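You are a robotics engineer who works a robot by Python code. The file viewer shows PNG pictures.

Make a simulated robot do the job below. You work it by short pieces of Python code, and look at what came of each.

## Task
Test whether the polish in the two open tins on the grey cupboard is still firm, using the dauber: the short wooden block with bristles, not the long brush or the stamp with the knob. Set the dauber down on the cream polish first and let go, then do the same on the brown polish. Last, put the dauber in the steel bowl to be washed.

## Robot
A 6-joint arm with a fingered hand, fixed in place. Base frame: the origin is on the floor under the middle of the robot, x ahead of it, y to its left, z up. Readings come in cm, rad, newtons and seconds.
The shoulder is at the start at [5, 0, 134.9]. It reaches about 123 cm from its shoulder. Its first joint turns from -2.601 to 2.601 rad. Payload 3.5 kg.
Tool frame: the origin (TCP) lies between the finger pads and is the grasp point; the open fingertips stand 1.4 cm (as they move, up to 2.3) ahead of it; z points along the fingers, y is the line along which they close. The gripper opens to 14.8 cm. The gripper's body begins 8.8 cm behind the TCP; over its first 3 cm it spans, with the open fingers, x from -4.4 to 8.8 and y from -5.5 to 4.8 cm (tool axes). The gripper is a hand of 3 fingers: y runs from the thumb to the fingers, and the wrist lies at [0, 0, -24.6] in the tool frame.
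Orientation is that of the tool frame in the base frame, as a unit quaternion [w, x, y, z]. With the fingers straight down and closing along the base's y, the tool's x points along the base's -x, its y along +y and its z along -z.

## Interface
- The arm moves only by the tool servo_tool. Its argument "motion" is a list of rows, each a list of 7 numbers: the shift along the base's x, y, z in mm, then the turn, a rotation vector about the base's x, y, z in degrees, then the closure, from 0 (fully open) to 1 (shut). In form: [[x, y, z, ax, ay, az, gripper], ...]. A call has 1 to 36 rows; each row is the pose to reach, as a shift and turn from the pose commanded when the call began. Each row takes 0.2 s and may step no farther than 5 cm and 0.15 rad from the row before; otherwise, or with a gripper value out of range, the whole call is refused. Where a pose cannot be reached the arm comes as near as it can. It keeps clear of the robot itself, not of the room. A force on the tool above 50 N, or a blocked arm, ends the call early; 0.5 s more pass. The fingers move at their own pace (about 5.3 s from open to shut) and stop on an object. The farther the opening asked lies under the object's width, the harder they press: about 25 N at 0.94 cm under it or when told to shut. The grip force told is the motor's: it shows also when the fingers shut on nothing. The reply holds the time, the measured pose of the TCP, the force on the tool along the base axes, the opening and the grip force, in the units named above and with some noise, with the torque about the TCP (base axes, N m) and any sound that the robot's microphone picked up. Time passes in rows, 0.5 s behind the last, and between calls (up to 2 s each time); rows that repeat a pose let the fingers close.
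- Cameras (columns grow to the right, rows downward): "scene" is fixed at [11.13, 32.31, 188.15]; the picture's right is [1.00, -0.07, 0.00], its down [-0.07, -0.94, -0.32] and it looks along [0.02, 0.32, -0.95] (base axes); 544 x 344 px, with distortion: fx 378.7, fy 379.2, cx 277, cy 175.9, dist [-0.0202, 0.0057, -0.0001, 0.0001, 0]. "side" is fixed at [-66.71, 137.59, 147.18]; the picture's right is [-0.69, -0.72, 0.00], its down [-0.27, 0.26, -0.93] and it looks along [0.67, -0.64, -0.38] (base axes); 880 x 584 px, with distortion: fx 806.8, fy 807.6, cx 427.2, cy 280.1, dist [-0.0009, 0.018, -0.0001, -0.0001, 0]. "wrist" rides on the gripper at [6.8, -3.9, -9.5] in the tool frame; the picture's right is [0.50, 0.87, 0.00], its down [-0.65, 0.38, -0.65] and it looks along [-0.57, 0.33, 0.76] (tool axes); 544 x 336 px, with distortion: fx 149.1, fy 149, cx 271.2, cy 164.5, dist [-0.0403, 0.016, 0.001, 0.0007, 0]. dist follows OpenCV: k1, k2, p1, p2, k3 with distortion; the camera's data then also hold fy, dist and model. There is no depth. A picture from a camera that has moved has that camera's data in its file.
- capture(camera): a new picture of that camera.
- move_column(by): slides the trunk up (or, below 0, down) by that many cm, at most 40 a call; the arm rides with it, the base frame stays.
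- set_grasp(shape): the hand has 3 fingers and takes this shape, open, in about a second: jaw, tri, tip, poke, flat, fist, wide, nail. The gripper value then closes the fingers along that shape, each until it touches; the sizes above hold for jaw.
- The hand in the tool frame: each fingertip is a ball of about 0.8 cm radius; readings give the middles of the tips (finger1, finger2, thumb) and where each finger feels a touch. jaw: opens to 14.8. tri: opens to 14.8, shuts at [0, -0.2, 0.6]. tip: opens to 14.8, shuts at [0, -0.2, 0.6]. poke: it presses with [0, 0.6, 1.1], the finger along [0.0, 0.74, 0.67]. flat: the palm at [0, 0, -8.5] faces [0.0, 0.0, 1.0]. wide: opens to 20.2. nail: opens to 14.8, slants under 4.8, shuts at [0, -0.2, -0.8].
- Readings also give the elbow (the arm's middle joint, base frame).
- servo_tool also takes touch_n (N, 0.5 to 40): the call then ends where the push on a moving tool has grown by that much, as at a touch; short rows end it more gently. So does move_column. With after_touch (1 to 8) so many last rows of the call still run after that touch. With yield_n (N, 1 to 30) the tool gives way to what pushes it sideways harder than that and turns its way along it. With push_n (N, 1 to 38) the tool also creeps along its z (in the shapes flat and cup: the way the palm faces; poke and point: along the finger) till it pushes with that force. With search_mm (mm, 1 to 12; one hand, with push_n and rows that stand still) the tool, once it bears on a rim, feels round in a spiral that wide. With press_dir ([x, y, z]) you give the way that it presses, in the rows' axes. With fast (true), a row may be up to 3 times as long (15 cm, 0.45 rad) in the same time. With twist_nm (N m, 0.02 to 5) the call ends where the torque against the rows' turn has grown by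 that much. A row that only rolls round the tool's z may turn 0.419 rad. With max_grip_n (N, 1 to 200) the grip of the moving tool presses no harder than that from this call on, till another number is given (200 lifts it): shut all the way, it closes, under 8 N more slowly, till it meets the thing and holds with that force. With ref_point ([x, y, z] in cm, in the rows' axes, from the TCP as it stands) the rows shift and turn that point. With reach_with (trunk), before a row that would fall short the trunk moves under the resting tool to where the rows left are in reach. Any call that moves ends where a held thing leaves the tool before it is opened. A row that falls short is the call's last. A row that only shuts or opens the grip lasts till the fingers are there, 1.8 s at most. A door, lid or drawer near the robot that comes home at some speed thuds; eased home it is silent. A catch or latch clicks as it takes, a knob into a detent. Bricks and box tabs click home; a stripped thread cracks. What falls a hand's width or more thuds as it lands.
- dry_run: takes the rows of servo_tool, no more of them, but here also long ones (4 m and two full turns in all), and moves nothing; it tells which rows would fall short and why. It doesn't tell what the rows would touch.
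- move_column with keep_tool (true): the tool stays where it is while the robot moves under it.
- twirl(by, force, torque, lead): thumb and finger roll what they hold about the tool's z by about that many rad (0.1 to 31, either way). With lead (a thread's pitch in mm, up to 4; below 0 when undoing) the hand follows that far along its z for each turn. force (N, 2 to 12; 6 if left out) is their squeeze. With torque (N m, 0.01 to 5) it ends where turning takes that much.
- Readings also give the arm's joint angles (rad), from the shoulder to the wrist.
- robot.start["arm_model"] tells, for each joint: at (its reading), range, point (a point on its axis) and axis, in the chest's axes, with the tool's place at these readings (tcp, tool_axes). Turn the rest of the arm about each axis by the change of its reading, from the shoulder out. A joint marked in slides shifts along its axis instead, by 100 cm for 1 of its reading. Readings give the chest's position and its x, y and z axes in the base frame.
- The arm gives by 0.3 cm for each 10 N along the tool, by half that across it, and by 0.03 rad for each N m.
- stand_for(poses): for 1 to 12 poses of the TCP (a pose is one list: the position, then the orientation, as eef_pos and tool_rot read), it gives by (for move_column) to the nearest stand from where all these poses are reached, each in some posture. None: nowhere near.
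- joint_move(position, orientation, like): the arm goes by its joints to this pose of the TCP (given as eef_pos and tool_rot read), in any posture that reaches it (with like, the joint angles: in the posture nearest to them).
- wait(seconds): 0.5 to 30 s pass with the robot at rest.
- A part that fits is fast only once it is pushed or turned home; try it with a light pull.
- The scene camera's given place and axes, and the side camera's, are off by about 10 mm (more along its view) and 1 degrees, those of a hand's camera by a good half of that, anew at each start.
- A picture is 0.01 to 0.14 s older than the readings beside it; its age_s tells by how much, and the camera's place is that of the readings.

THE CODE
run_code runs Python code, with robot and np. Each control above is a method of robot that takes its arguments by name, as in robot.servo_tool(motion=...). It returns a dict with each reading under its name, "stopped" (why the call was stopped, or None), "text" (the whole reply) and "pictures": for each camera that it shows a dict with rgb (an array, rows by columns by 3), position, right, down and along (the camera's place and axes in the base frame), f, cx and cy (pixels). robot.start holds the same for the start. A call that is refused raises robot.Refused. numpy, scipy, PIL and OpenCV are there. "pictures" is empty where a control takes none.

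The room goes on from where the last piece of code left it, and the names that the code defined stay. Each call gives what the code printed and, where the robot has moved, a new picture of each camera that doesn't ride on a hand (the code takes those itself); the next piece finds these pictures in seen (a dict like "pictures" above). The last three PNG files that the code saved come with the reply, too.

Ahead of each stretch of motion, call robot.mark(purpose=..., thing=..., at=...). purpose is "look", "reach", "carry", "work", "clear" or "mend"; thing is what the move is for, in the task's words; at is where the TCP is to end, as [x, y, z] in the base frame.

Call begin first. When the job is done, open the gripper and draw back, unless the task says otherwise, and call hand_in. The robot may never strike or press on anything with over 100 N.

Request:
begin()

```text
The code runs in /workdir/runs/start0.
time_s: 0.0
eef_pos: [-25.75, 58.68, 110.29]
tool_rot: [-0.001, 0.0, 1.0, 0.0]
force: [0.9, -0.6, 0.3]
torque: [-0.01, 0.03, 0.0]
width: 14.8
grip_force: 0.1
shape: jaw
fingertips: [[7.11, 4.05, 0.52], [-7.12, 4.1, 0.62], [0.05, -8.25, 0.64]]
joint angles: [-2.053, 0.0, 0.124, 0.099, 0.002, -1.571, 0.482]
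elbow: [-21.15, 50.19, 134.86]
trunk travel left (down, up): [-86.4, 10.6]
chest position: [0.01, 0.01, 134.87]
chest axes: [[1.0, 0.0, 0.0001], [0.0, 1.0, -0.0001], [-0.0001, 0.0001, 1.0]]
at 0 s; pictures: scene, side
```

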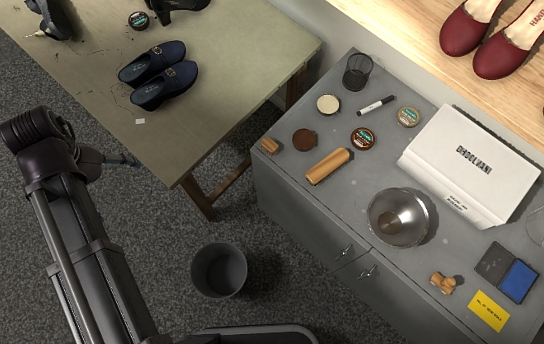

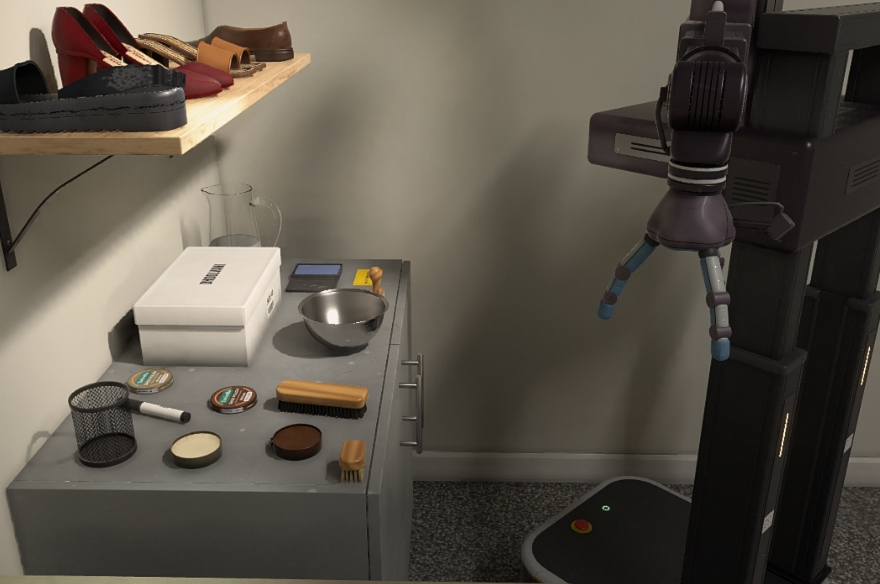

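```python
import numpy as np, cv2
from PIL import Image
print(robot.start.keys())
for k,v in robot.start.items():
    if k not in ('pictures',): print(k, v)
P=robot.start['pictures']
for c in P:
    print(c,{k:v for k,v in P[c].items() if k!='rgb'})
def crop(p,box,s,name):
    im=Image.fromarray(p['rgb']).crop(box)
    im=im.resize((im.width*s,im.height*s),Image.BICUBIC); im.save(name)
crop(P['scene'],(240,40,440,260),5,'a.png')
crop(P['side'],(150,360,410,510),5,'b.png')
w=robot.capture(camera='wrist')
print(w.keys())
Image.fromarray(w['pictures']['wrist']['rgb']).resize((1088,672),Image.BICUBIC).save('c.png')
print({k:v for k,v in w['pictures']['wrist'].items() if k!='rgb'})
```

```text
dict_keys(['stopped', 'text', 'time_s', 'eef_pos', 'tool_rot', 'force', 'torque', 'width', 'grip_force', 'shape', 'fingertips', 'joint angles', 'elbow', 'trunk travel left (down, up)', 'chest position', 'chest axes', 'pictures', 'arm_model'])
stopped None
text time_s: 0.0
eef_pos: [-25.75, 58.68, 110.29]
tool_rot: [-0.001, 0.0, 1.0, 0.0]
force: [0.9, -0.6, 0.3]
torque: [-0.01, 0.03, 0.0]
width: 14.8
grip_force: 0.1
shape: jaw
fingertips: [[7.11, 4.05, 0.52], [-7.12, 4.1, 0.62], [0.05, -8.25, 0.64]]
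joint angles: [-2.053, 0.0, 0.124, 0.099, 0.002, -1.571, 0.482]
elbow: [-21.15, 50.19, 134.86]
trunk travel left (down, up): [-86.4, 10.6]
chest position: [0.01, 0.01, 134.87]
chest axes: [[1.0, 0.0, 0.0001], [0.0, 1.0, -0.0001], [-0.0001, 0.0001, 1.0]]
time_s 0.0
eef_pos [-25.75, 58.68, 110.29]
tool_rot [-0.001, 0.0, 1.0, 0.0]
force [0.9, -0.6, 0.3]
torque [-0.01, 0.03, 0.0]
width 14.8
grip_force 0.1
shape jaw
fingertips [[7.11, 4.05, 0.52], [-7.12, 4.1, 0.62], [0.05, -8.25, 0.64]]
joint angles [-2.053, 0.0, 0.124, 0.099, 0.002, -1.571, 0.482]
elbow [-21.15, 50.19, 134.86]
trunk travel left (down, up) [-86.4, 10.6]
chest position [0.01, 0.01, 134.87]
chest axes [[1.0, 0.0, 0.0001], [0.0, 1.0, -0.0001], [-0.0001, 0.0001, 1.0]]
arm_model {'at': [-2.05233, 0.0, 0.12444, 0.09879, 0.00087, -1.57045, 0.48136], 'range': [[-2.56563, 2.56563], [0.0, 0.0], [0.0, 0.27925], [0.0, 0.27925], [-2.86234, 2.86234], [-2.00713, 2.00713], [-3.00197, 3.00197]], 'point': [[5.01, -0.02, -10.99], [5.01, -0.02, 0.01], [-15.57, 39.37, 0.01], [-21.06, 49.89, 0.02], [-21.06, 49.89, 0.02], [-25.7, 58.76, 0.02], [-25.7, 58.76, -6.48]], 'axis': [[-0.0001, 0.0001, -1.0], [0.0, 0.0, 0.0], [-0.4631, 0.8863, 0.0002], [-0.4631, 0.8863, 0.0002], [-0.4631, 0.8863, 0.0002], [0.8863, 0.4631, -0.0009], [-0.0011, 0.0001, -1.0]], 'slides': [False, False, True, True, False, False, False], 'tcp': [-25.72, 58.76, -24.55], 'tool_axes': [[-1.0, -0.0001, 0.0011], [-0.0001, 1.0, 0.0001], [-0.0011, 0.0001, -1.0]]}
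scene {'position': array([ 11.13,  32.31, 188.15]), 'right': array([ 0.9975, -0.0705,  0.    ]), 'down': array([-0.0668, -0.9445, -0.3218]), 'along': array([ 0.0227,  0.321 , -0.9468]), 'f': 378.7, 'cx': 277.0, 'cy': 175.9, 'fy': 379.2, 'dist': array([-0.0202,  0.0057, -0.0001,  0.0001,  0.    ]), 'model': 'radial', 'age_s': 0.049}
wrist {'position': array([-32.53,  54.99, 119.87]), 'right': array([-5.001e-01,  8.660e-01, -4.000e-04]), 'down': array([0.6555, 0.3789, 0.6533]), 'along': array([ 0.5659,  0.3264, -0.7571]), 'f': 149.1, 'cx': 271.2, 'cy': 164.5, 'fy': 149.0, 'dist': array([-0.0403,  0.016 ,  0.001 ,  0.0007,  0.    ]), 'model': 'radial', 'age_s': 0.043}
side {'position': array([-66.71, 137.59, 147.18]), 'right': array([-0.6897, -0.7241,  0.    ]), 'down': array([-0.2734,  0.2605, -0.926 ]), 'along': array([ 0.6704, -0.6387, -0.3776]), 'f': 806.8, 'cx': 427.2, 'cy': 280.1, 'fy': 807.6, 'dist': array([-0.0009,  0.018 , -0.0001, -0.0001,  0.    ]), 'model': 'radial', 'age_s': 0.05}
dict_keys(['stopped', 'text', 'taken', 'pictures'])
{'position': array([-32.53,  54.99, 119.87]), 'right': array([-5.001e-01,  8.660e-01, -4.000e-04]), 'down': array([0.6555, 0.3789, 0.6533]), 'along': array([ 0.5659,  0.3264, -0.7571]), 'f': 149.1, 'cx': 271.2, 'cy': 164.5, 'fy': 149.0, 'dist': array([-0.0403,  0.016 ,  0.001 ,  0.0007,  0.    ]), 'model': 'radial', 'age_s': 0.043}
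at 0 s; pictures: a.png, b.png, c.png
```

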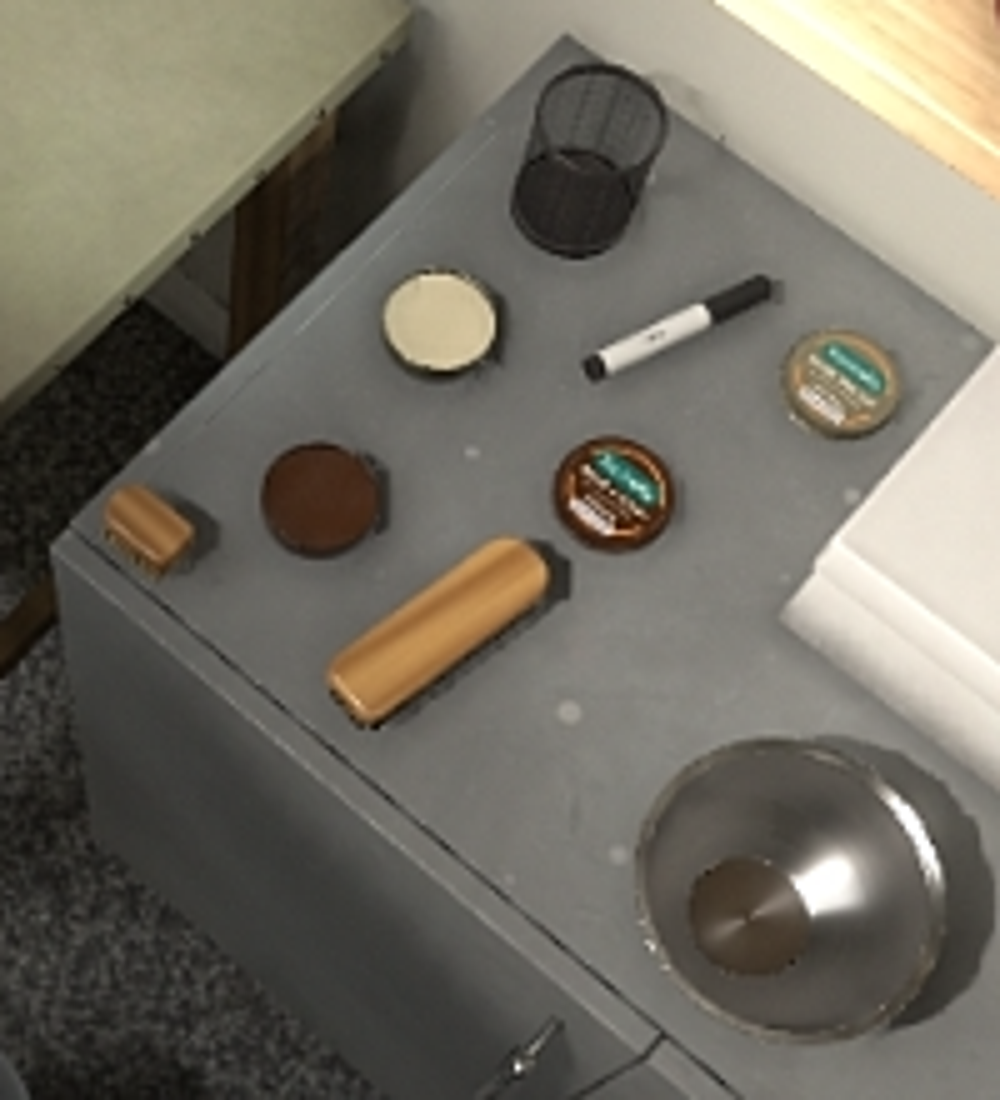

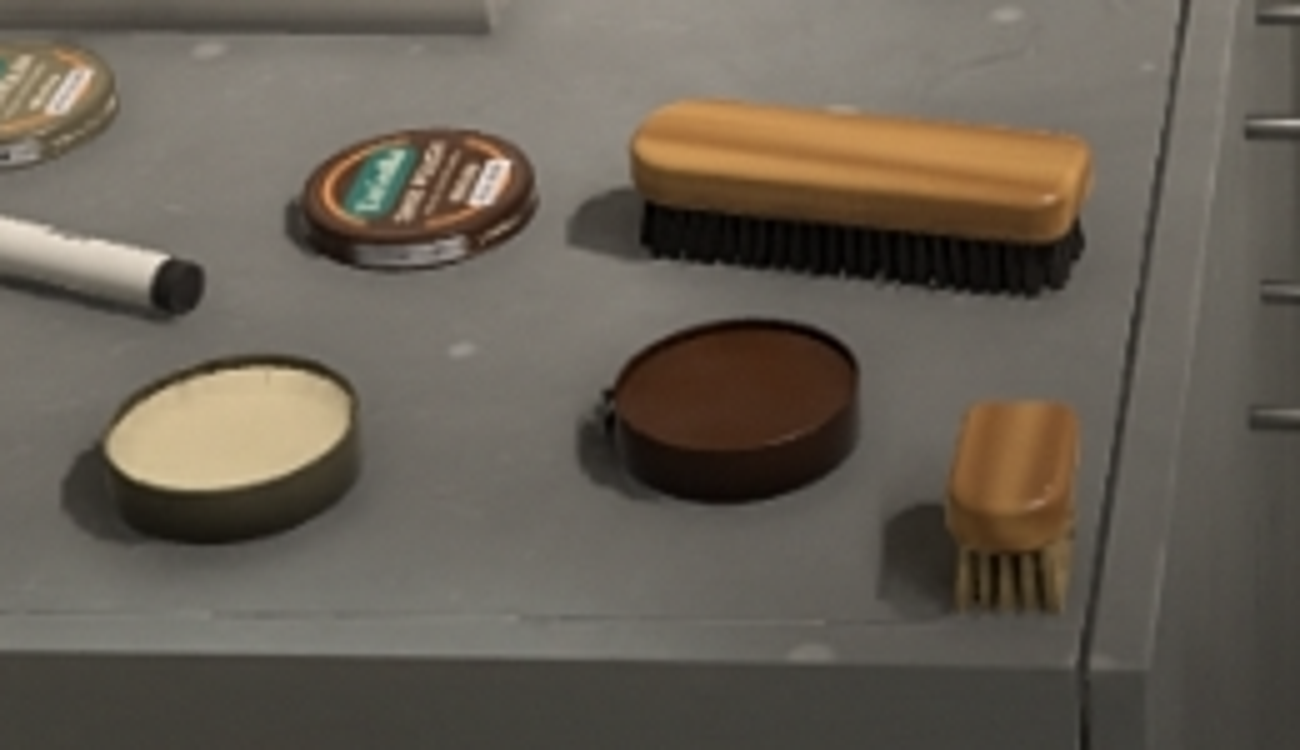

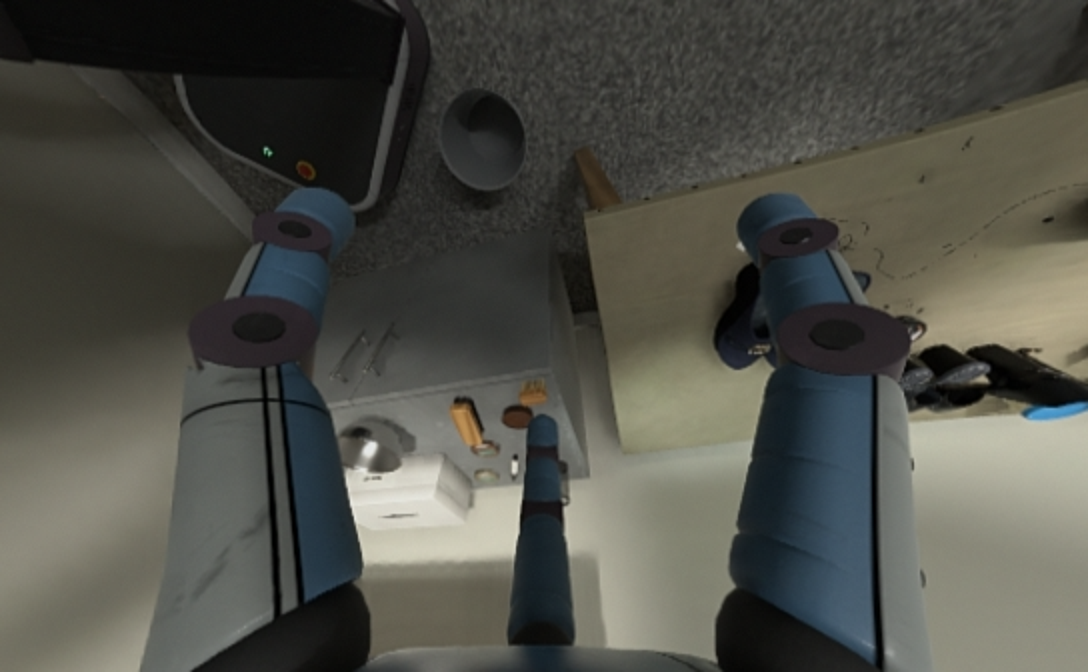

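```python
from scipy.spatial.transform import Rotation as Rot
def ray(p,uv):
    K=np.array([[p['f'],0,p['cx']],[0,p['fy'],p['cy']],[0,0,1]])
    n=cv2.undistortPointsIter(np.array([[uv]],float),K,np.array(p['dist']),None,None,(3,100,1e-9))[0,0]
    d=n[0]*p['right']+n[1]*p['down']+p['along']
    return np.array(p['position'],float),d/np.linalg.norm(d)
def proj(p,X):
    X=np.atleast_2d(X)-p['position']
    C=np.stack([X@p['right'],X@p['down'],X@p['along']],1)
    K=np.array([[p['f'],0,p['cx']],[0,p['fy'],p['cy']],[0,0,1]])
    return cv2.projectPoints(C,np.zeros(3),np.zeros(3),K,np.array(p['dist']))[0][:,0]
def tri(obs):
    A=np.zeros((3,3));b=np.zeros(3);rs=[]
    for p,uv in obs:
        o,d=ray(p,uv);M=np.eye(3)-np.outer(d,d);A+=M;b+=M@o;rs.append((o,M))
    X=np.linalg.solve(A,b)
    return X,[np.linalg.norm(M@(X-o)) for o,M in rs]
def onz(p,uv,z):
    o,d=ray(p,uv);return o+d*(z-o[2])/d[2]
sc=lambda x,y:(240+(x+.5)/5-.5,40+(y+.5)/5-.5)
sd=lambda x,y:(150+(x+.5)/5-.5,360+(y+.5)/5-.5)
pairs={'cream':(sc(439,320),sd(231,425)),'brown':(sc(321,495),sd(736,385)),'dauber top':(sc(149,520),sd(1014,452)),
'lid':(sc(615,490),sd(420,185)),'spot1':(sc(472,452),sd(461,349)),'spot2':(sc(568,712),sd(842,108)),'spot3':(sc(618,855),sd(1005,15)),'spot4':(sc(851,495),sd(208,50)),
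'corner':(sc(52,548),sd(1146,668)),'corner2':(sc(568,35),(8,488)),'pen':(sc(594,369),sd(182,287)),'bowlrim':(sc(790,888),(343.5,304))}
for k,(a,b) in pairs.items():
    X,r=tri([(P['scene'],a),(P['side'],b)]);print(k,X.round(2),np.round(r,2))
W0=w['pictures']['wrist']
crop(W0,(210,170,310,250),10,'a.png')
crop(P['side'],(280,250,430,370),7,'b.png')
crop(P['side'],(570,150,810,380),4,'c.png')
```

```text
cream [31.48 92.38 79.21] [0.51 0.51]
brown [22.6  80.46 79.42] [0.56 0.56]
dauber top [11.63 78.55 81.51] [0.65 0.65]
lid [41.43 80.05 78.21] [0.51 0.51]
spot1 [32.89 83.77 77.36] [0.46 0.46]
spot2 [36.72 65.94 77.49] [0.35 0.35]
spot3 [38.69 56.99 77.07] [0.24 0.24]
spot4 [57.06 79.37 76.86] [0.34 0.34]
corner [ 5.48 78.88 77.54] [0.57 0.57]
corner2 [ 43.54 115.43  76.88] [0.59 0.59]
pen [41.39 88.79 78.  ] [0.48 0.48]
bowlrim [45.9  52.6  85.23] [0.27 0.27]
at 0 s; pictures: a.png, b.png, c.png
```

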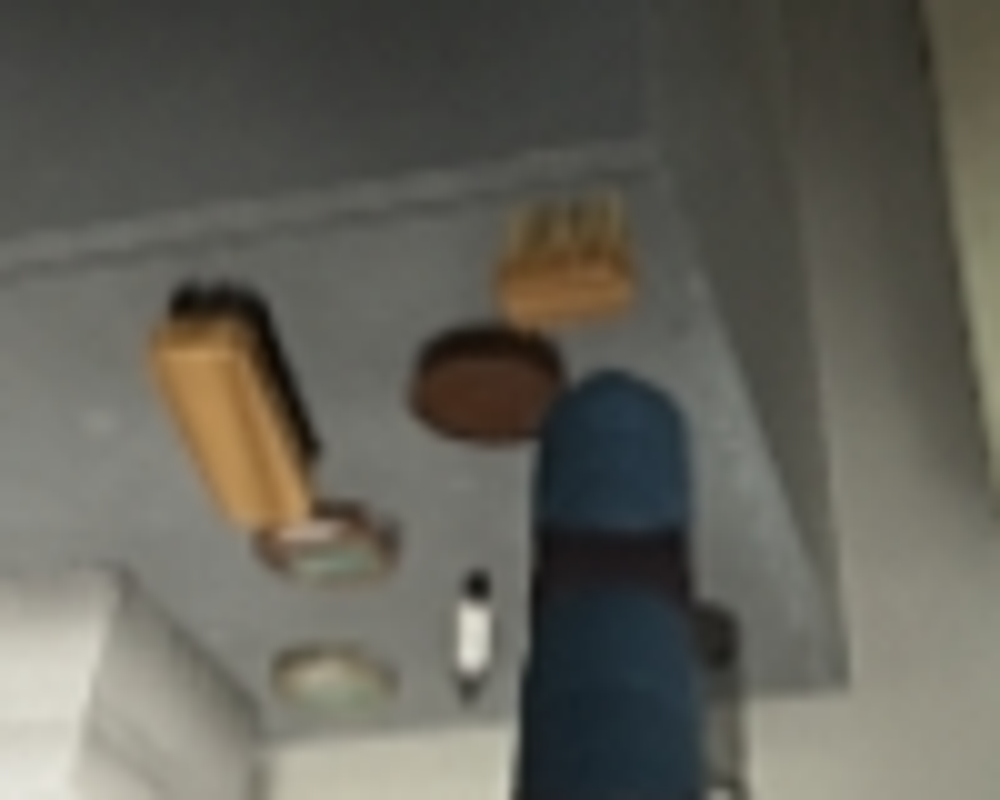

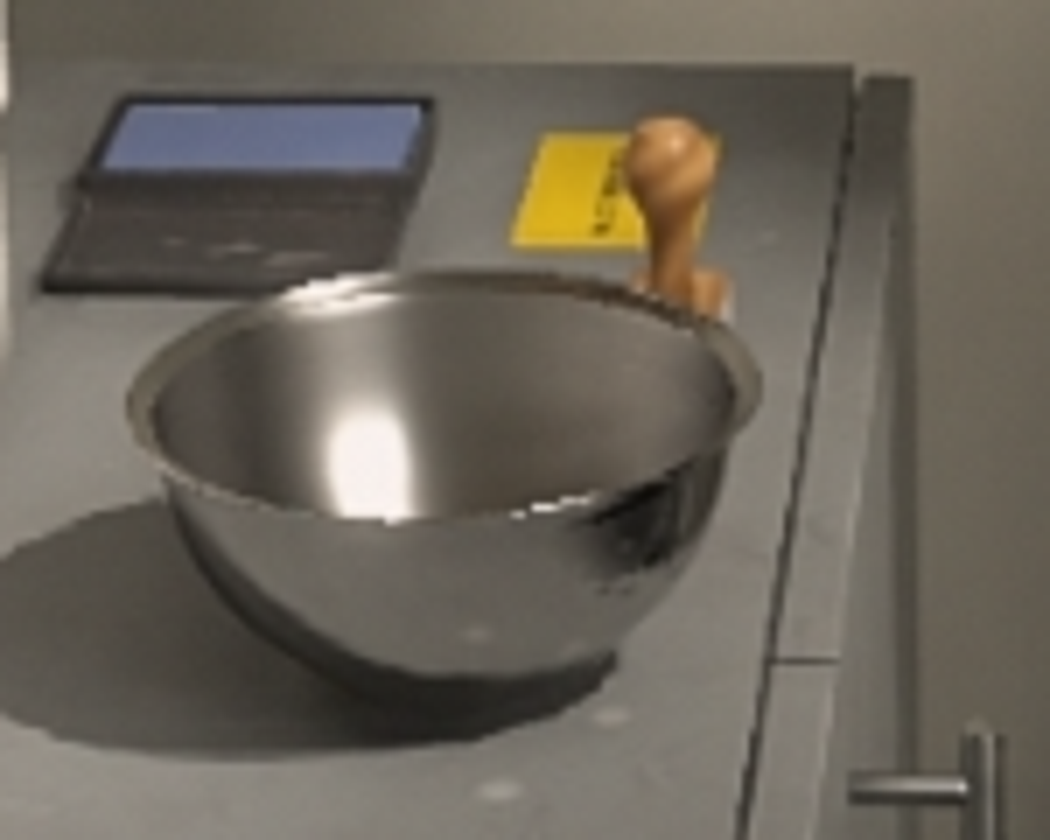

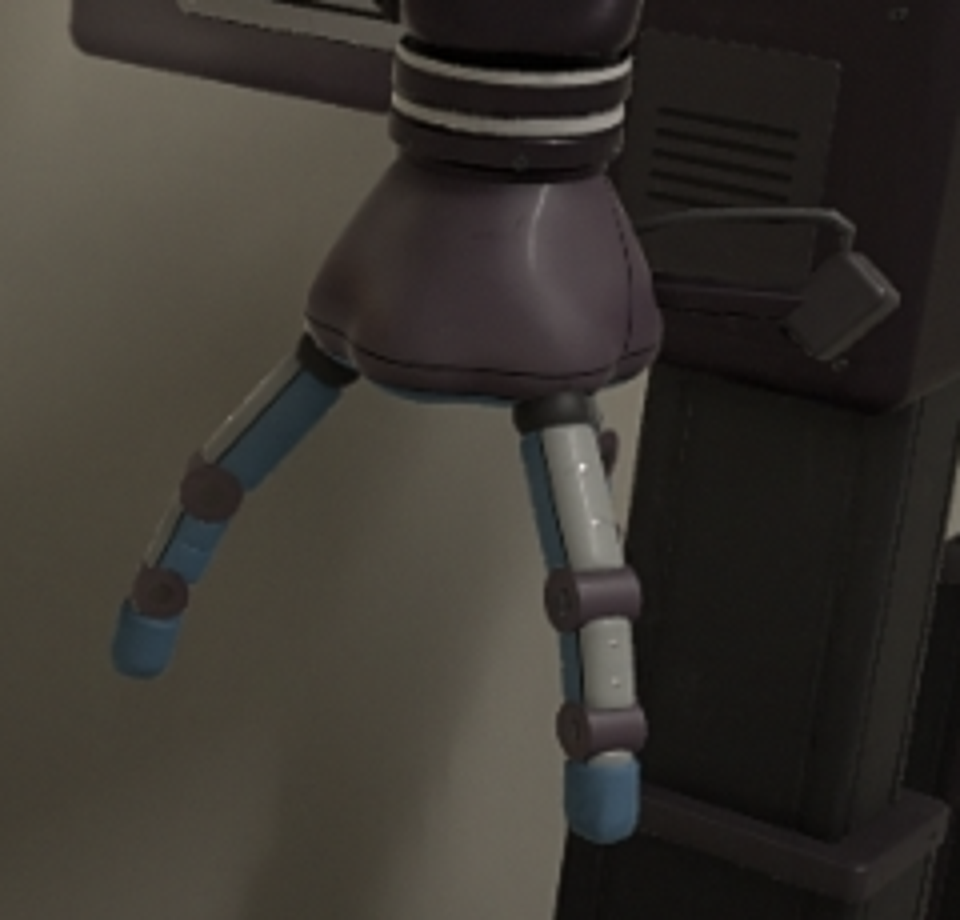

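```python
def avg(cam,n=8):
    ps=[robot.capture(camera=cam)['pictures'][cam] for _ in range(n)]
    p=dict(ps[-1]);p['rgb']=np.mean([q['rgb'].astype(float) for q in ps],0).round().astype(np.uint8)
    for k in('position','right','down','along'):p[k]=np.mean([q[k] for q in ps],0)
    return p
S0=avg('scene');D0=avg('side');W0=avg('wrist')
crop(S0,(250,120,325,170),14,'a.png')
crop(D0,(320,430,390,495),14,'b.png')
print(robot.dry_run(motion=[[379,194,-200,0,0,47,0.45]])['text'])
print(robot.dry_run(motion=[[379,194,-200,0,0,47,0.45],[379,194,-295,0,0,47,0.45],[577,332,-220,0,0,47,0.45],[720,-60,-200,0,0,47,0.45]])['text'])
# shelf front edge
def plane(p,a,b):
    o,d1=ray(p,a);o,d2=ray(p,b);n=np.cross(d1,d2);return o,n/np.linalg.norm(n)
o,n=plane(S0,(325,0),(543,152))
for uv in[(181,152),(311,64)]:
    o2,d=ray(D0,uv);print(o2+d*((o-o2)@n)/(d@n))
print('cup',onz(S0,sc(578,202),77.2))
```

```text
would fall short: row 1 (row 1: the arm can't take that pose from this posture; short by 46.8 cm and 0.803 rad; the last pose is in reach with the trunk moved by -20.0 cm; with reach_with the robot looks for a place from which the rows are in reach)
fingertips at the last pose, as now bent (base frame): [[4.3, 75.8, 89.8], [14.0, 86.2, 89.8], [18.2, 72.6, 89.8]]
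would fall short: row 1, 2, 3, 4 (row 1: the arm can't take that pose from this posture; short by 46.8 cm and 0.803 rad; the last pose is in reach with the trunk moved by -20.0 cm; with reach_with the robot looks for a place from which the rows are in reach)
fingertips at the last pose, as now bent (base frame): [[38.4, 50.4, 89.8], [48.1, 60.8, 89.8], [52.3, 47.2, 89.8]]
[ 29.8509728   89.62042884 123.06845643]
[104.27506648  15.03474687 120.83519057]
cup [ 42.67529528 102.29010744  77.2       ]
at 0 s; pictures: scene, side, a.png, b.png
```

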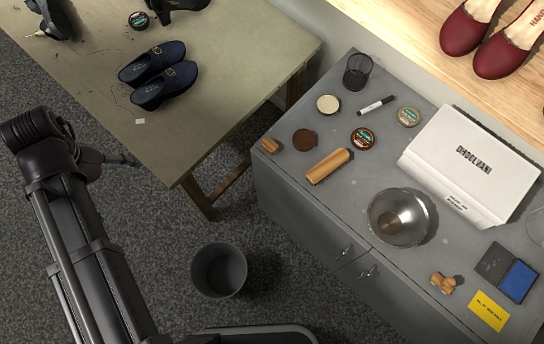

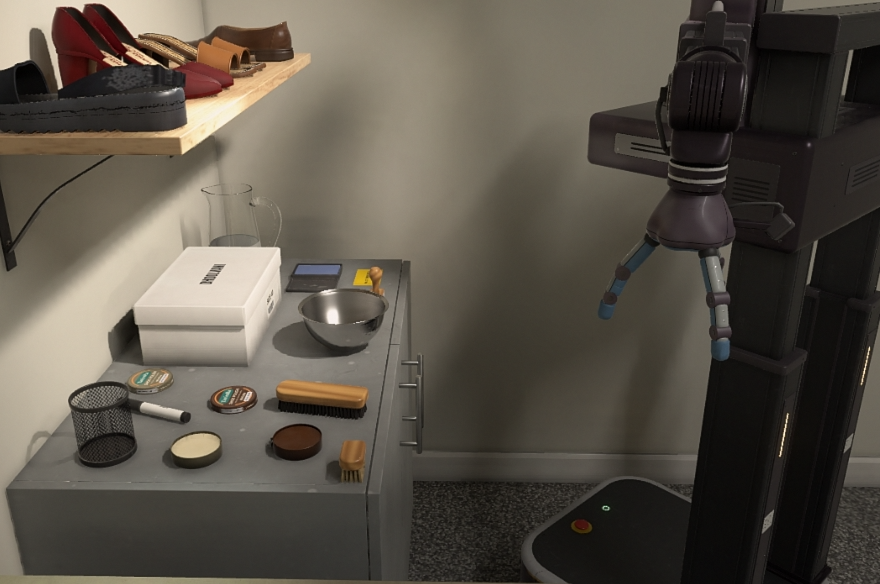

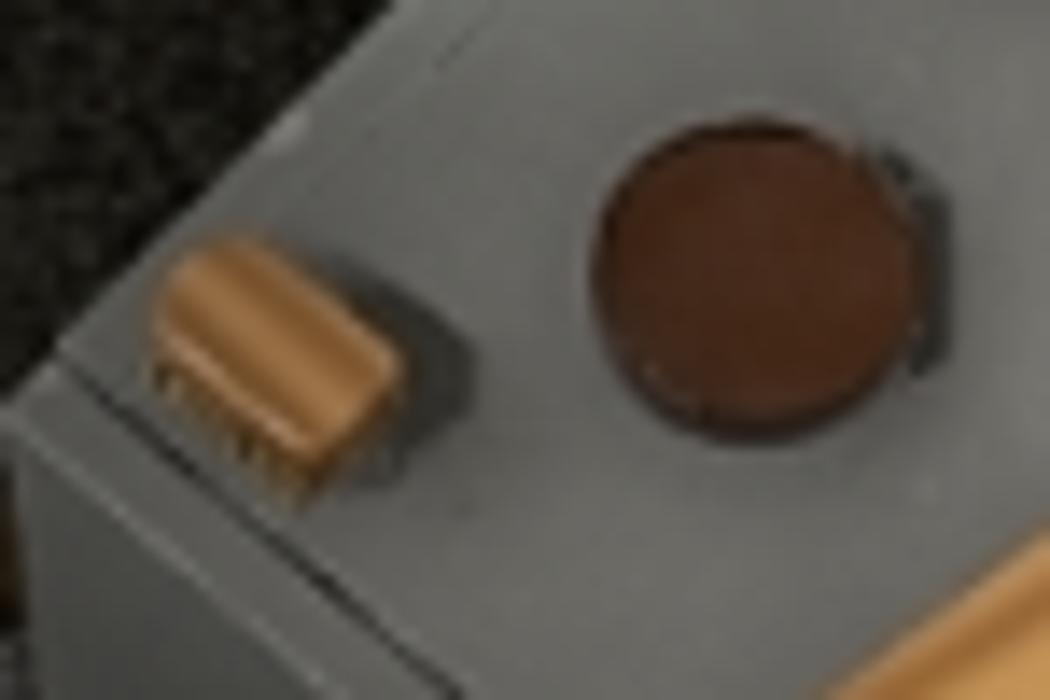

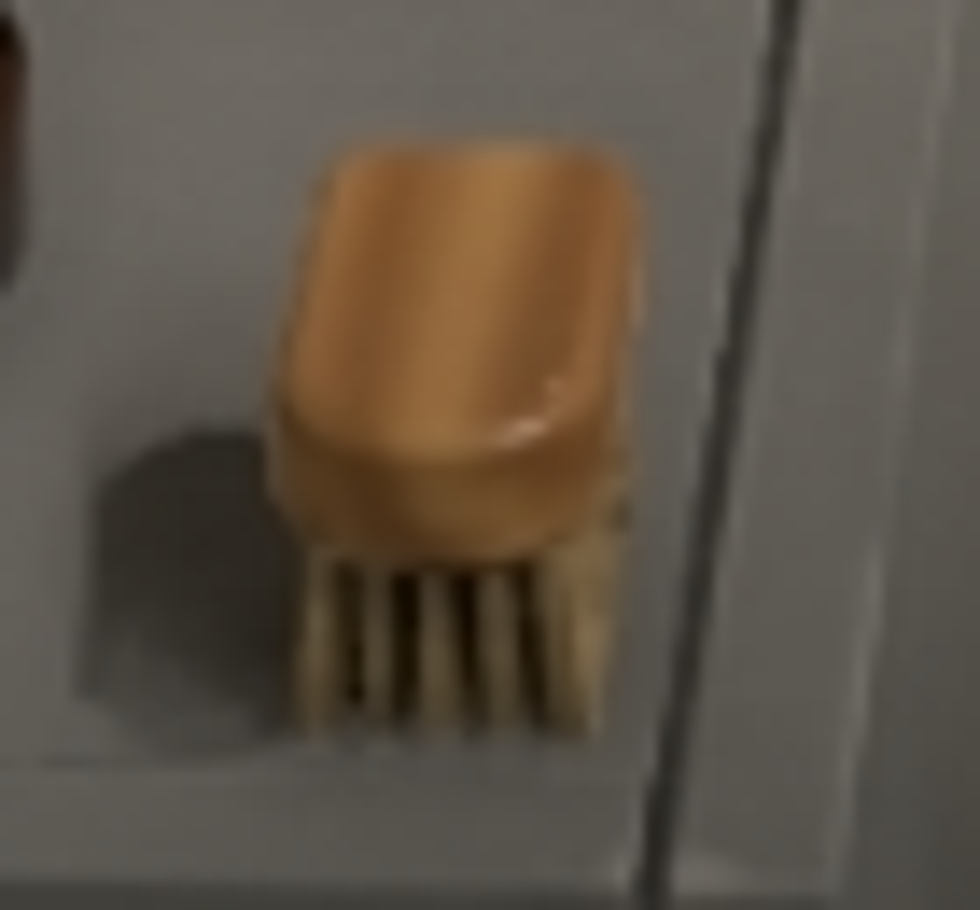

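```python
for dz in(-20,-40,-60,-80,-100,-150,40,60,80):
    print(dz,robot.dry_run(motion=[[0,0,dz,0,0,0,0]])['text'][:250])
print(robot.dry_run(motion=[[379,194,0,0,0,47,0.45]])['text'])
print(robot.dry_run(motion=[list(np.array([379,194,-200,0,0,47,0.45])*i/16) for i in range(1,17)])['text'])
print(proj(D0,[[-25.75,58.68,134.87],[-25.75,58.68,139.87],[-25.75,58.68,144.87],[-21.15,50.19,134.86],[-21.15,50.19,139.86],[-21.15,50.19,144.86]]))
print(proj(S0,[[-25.75,58.68,134.87],[-25.75,58.68,139.87],[-21.15,50.19,134.86],[-21.15,50.19,139.86]]))
def cropg(p,box,s,name,g=0.55):
    im=Image.fromarray((255*(p['rgb']/255.)**g).astype(np.uint8)).crop(box)
    im=im.resize((im.width*s,im.height*s),Image.BICUBIC); im.save(name)
cropg(D0,(620,0,820,200),5,'a.png')
cropg(S0,(0,90,200,344),4,'b.png')
cropg(D0,(0,0,340,200),3,'c.png',1)
```

```text
-20 would fall short: row 1 (row 1: the arm can't take that pose from this posture; short by 2.0 cm and 0.0 rad; no clear posture reaches the last pose from here; with reach_with the robot looks for a place from which the rows are in reach)
fingertips at
-40 would fall short: row 1 (row 1: the arm can't take that pose from this posture; short by 4.0 cm and 0.0 rad; no clear posture reaches the last pose from here; with reach_with the robot looks for a place from which the rows are in reach)
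fingertips at
-60 would fall short: row 1 (row 1: the arm can't take that pose from this posture; short by 6.0 cm and 0.0 rad; no clear posture reaches the last pose from here; with reach_with the robot looks for a place from which the rows are in reach)
fingertips at
-80 would fall short: row 1 (row 1: the arm can't take that pose from this posture; short by 8.0 cm and 0.0 rad; no clear posture reaches the last pose from here; with reach_with the robot looks for a place from which the rows are in reach)
fingertips at
-100 would fall short: row 1 (row 1: the arm can't take that pose from this posture; short by 10.0 cm and 0.0 rad; the last pose is in reach with the trunk moved by -10.0 cm; with reach_with the robot looks for a place from which the rows are in reach)
fi
-150 would fall short: row 1 (row 1: the arm can't take that pose from this posture; short by 15.0 cm and 0.0 rad; the last pose is in reach with the trunk moved by -15.0 cm; with reach_with the robot looks for a place from which the rows are in reach)
fi
40 would fall short: row 1 (row 1: the arm can't take that pose from this posture; short by 4.0 cm and 0.0 rad; no clear posture reaches the last pose from here; with reach_with the robot looks for a place from which the rows are in reach)
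fingertips at
60 would fall short: row 1 (row 1: the arm can't take that pose from this posture; short by 6.0 cm and 0.0 rad; no clear posture reaches the last pose from here; with reach_with the robot looks for a place from which the rows are in reach)
fingertips at
80 would fall short: row 1 (row 1: the arm can't take that pose from this posture; short by 8.0 cm and 0.0 rad; no clear posture reaches the last pose from here; with reach_with the robot looks for a place from which the rows are in reach)
fingertips at
every row is in reach
fingertips at the last pose, as now bent (base frame): [[4.3, 75.8, 109.8], [14.0, 86.2, 109.8], [18.2, 72.6, 109.8]]
would fall short: row 1, 2, 3, 4, 5, 6, 7, 8, 9, 10, 11, 12, 13, 14, 15, 16 (row 1: the arm can't take that pose from this posture; short by 2.7 cm and 0.052 rad; the last pose is in reach with the trunk moved by -20.0 cm; with reach_with the robot looks for a place from which the rows are in reach)
fingertips at the last pose, as now bent (base frame): [[4.3, 75.8, 89.8], [14.0, 86.2, 89.8], [18.2, 72.6, 89.8]]
[[709.79081888  80.7585494 ]
 [716.48527038  29.61835444]
 [723.54613897 -24.04863484]
 [709.76183521  68.67138685]
 [715.82167759  22.14921602]
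 [722.18240396 -26.45077229]]
[[ 27.03064774 141.57169444]
 [  5.20944113 127.24142933]
 [ 50.08925317 192.30234606]
 [ 29.18752852 181.87876955]]
at 0 s; pictures: scene, side, a.png, b.png, c.png
```

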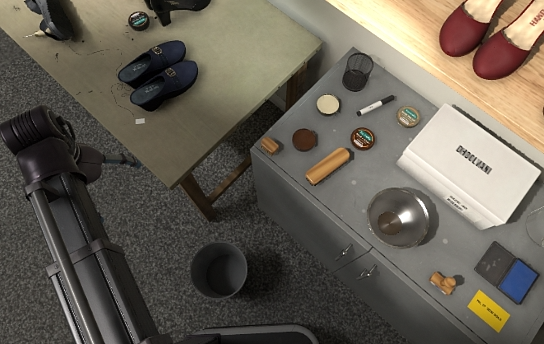

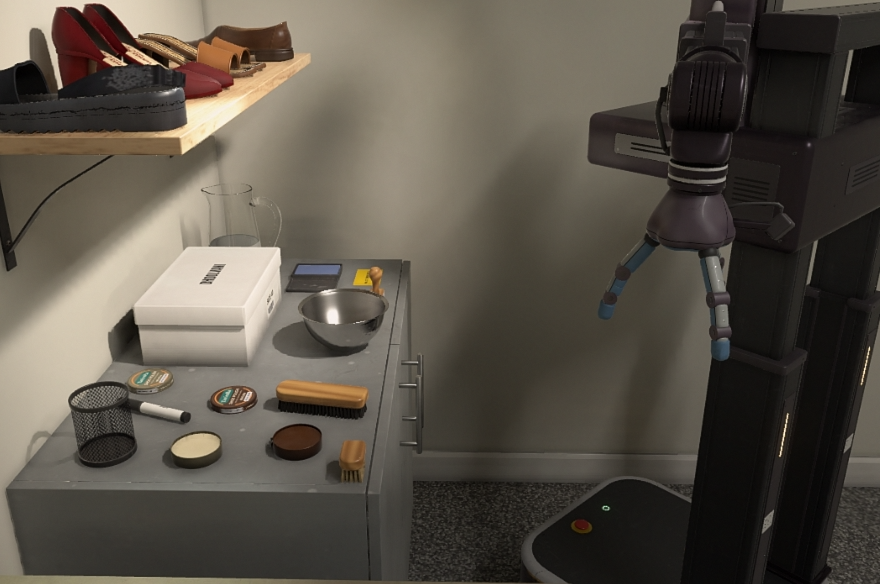

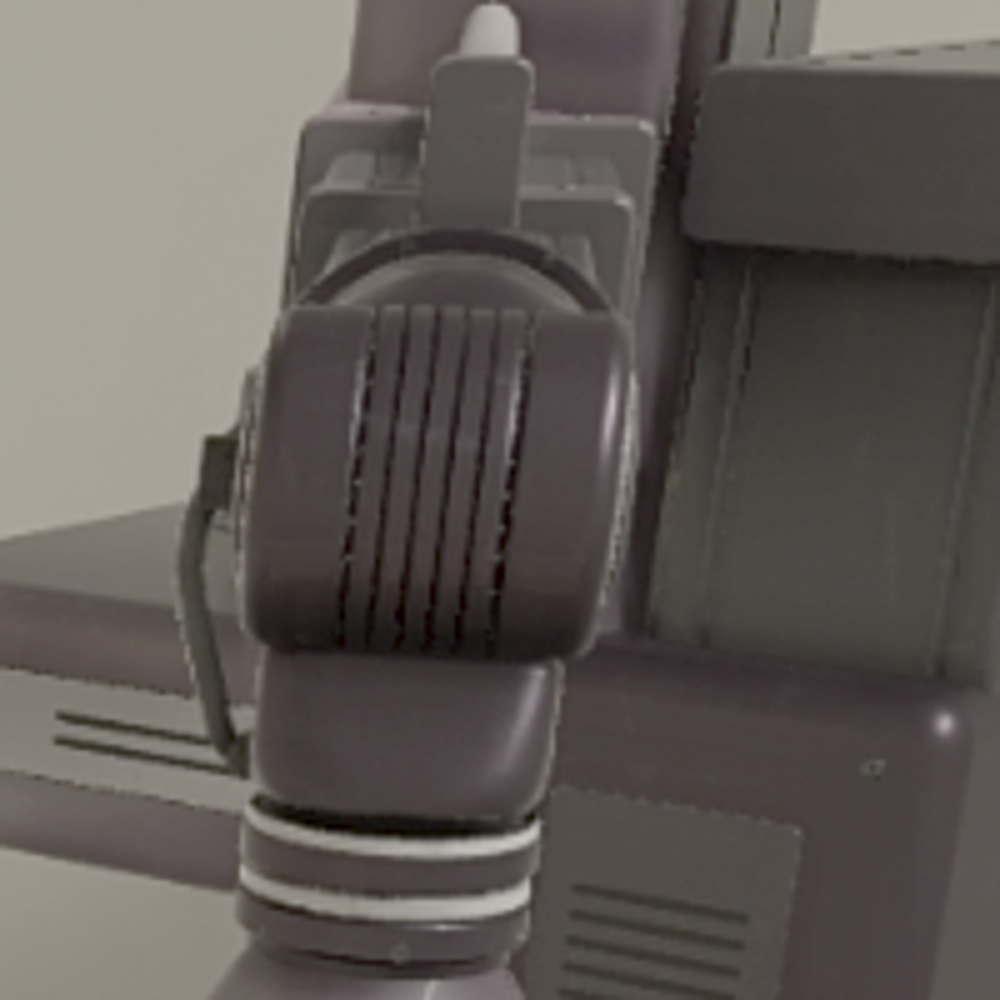

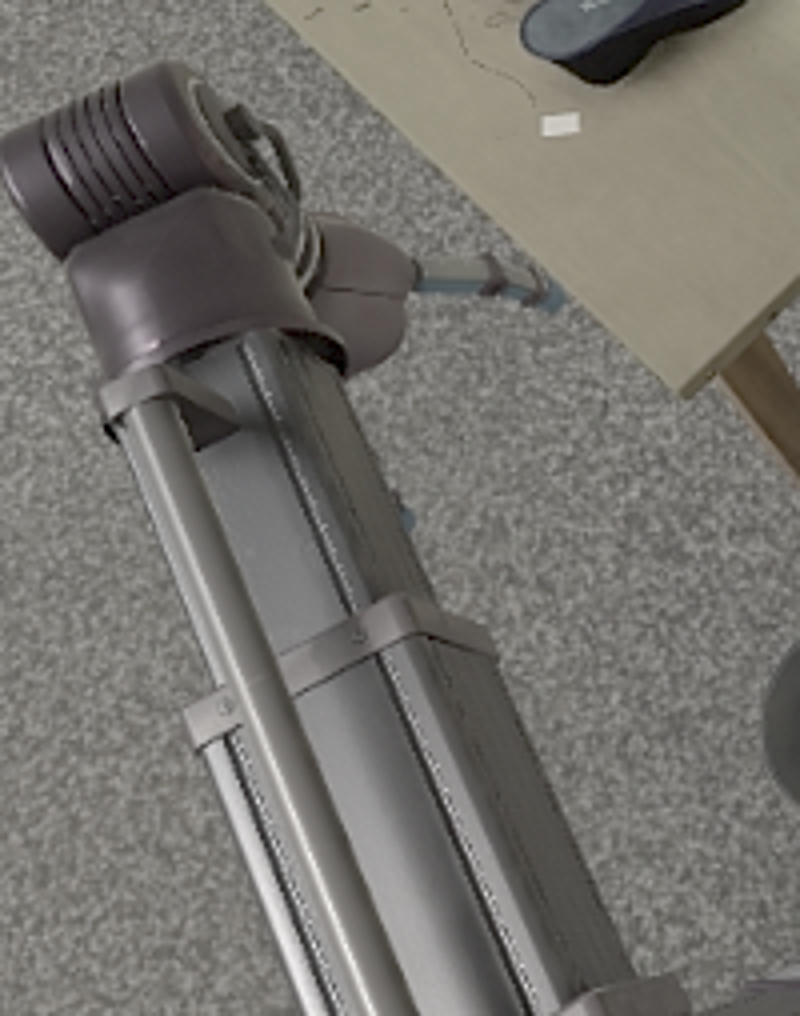

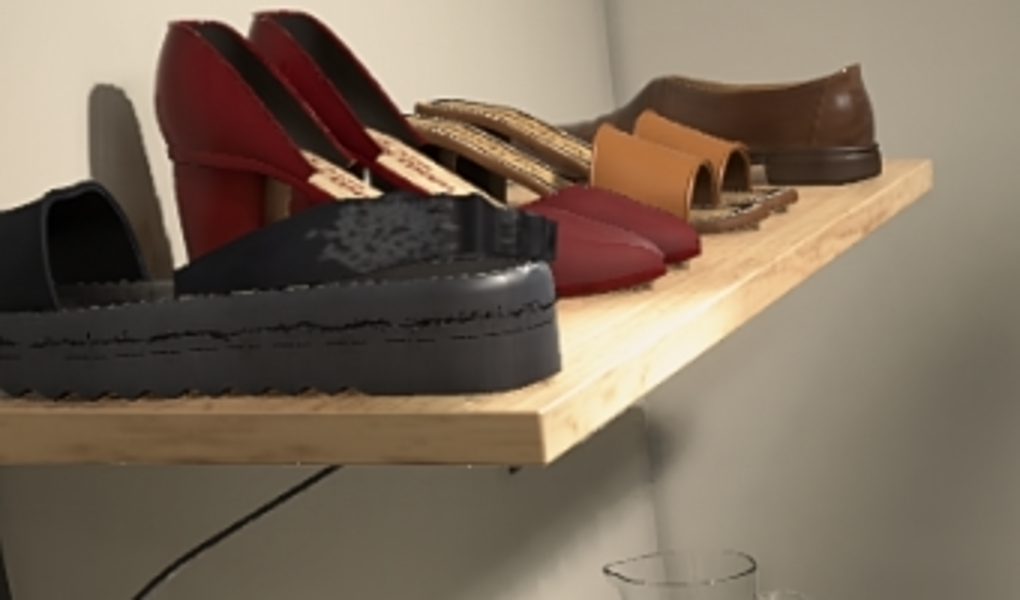

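```python
from scipy.optimize import least_squares
def Rq(q): return Rot.from_quat([q[1],q[2],q[3],q[0]]).as_matrix()
def cz(box,s): return lambda x,y:(box[0]+(x+.5)/s-.5,box[1]+(y+.5)/s-.5)
def corr(p,c):
    R=np.stack([p['right'],p['down'],p['along']],1)
    U,_,V=np.linalg.svd(R);R=U@V
    R2=R@Rot.from_rotvec(np.radians(c[3:])).as_matrix()
    q=dict(p);q['position']=p['position']+R@c[:3];q['right'],q['down'],q['along']=R2.T
    return q
def tips(r): return np.array(r['eef_pos'])+np.array(r['fingertips'])@Rq(r['tool_rot']).T
r0=robot.start;T0=tips(r0)
print(proj(W0,T0),proj(D0,T0),proj(S0,T0))
cropg(W0,(110,80,440,260),4,'a.png',0.7)
cropg(S0,(230,30,544,344),4,'b.png',0.8)
cropg(D0,(0,230,440,520),3,'c.png',0.8)
```

```text
[[372.06336763 107.82083702]
 [269.56574404 208.65094318]
 [165.27387716 106.72918445]] [[721.4421758  336.14462307]
 [607.16659167 298.22840591]
 [716.69208681 287.25641878]] [[ 68.13476653 173.27545915]
 [132.9102506  168.95363175]
 [ 95.86083765 226.39999093]]
at 0 s; pictures: a.png, b.png, c.png
```

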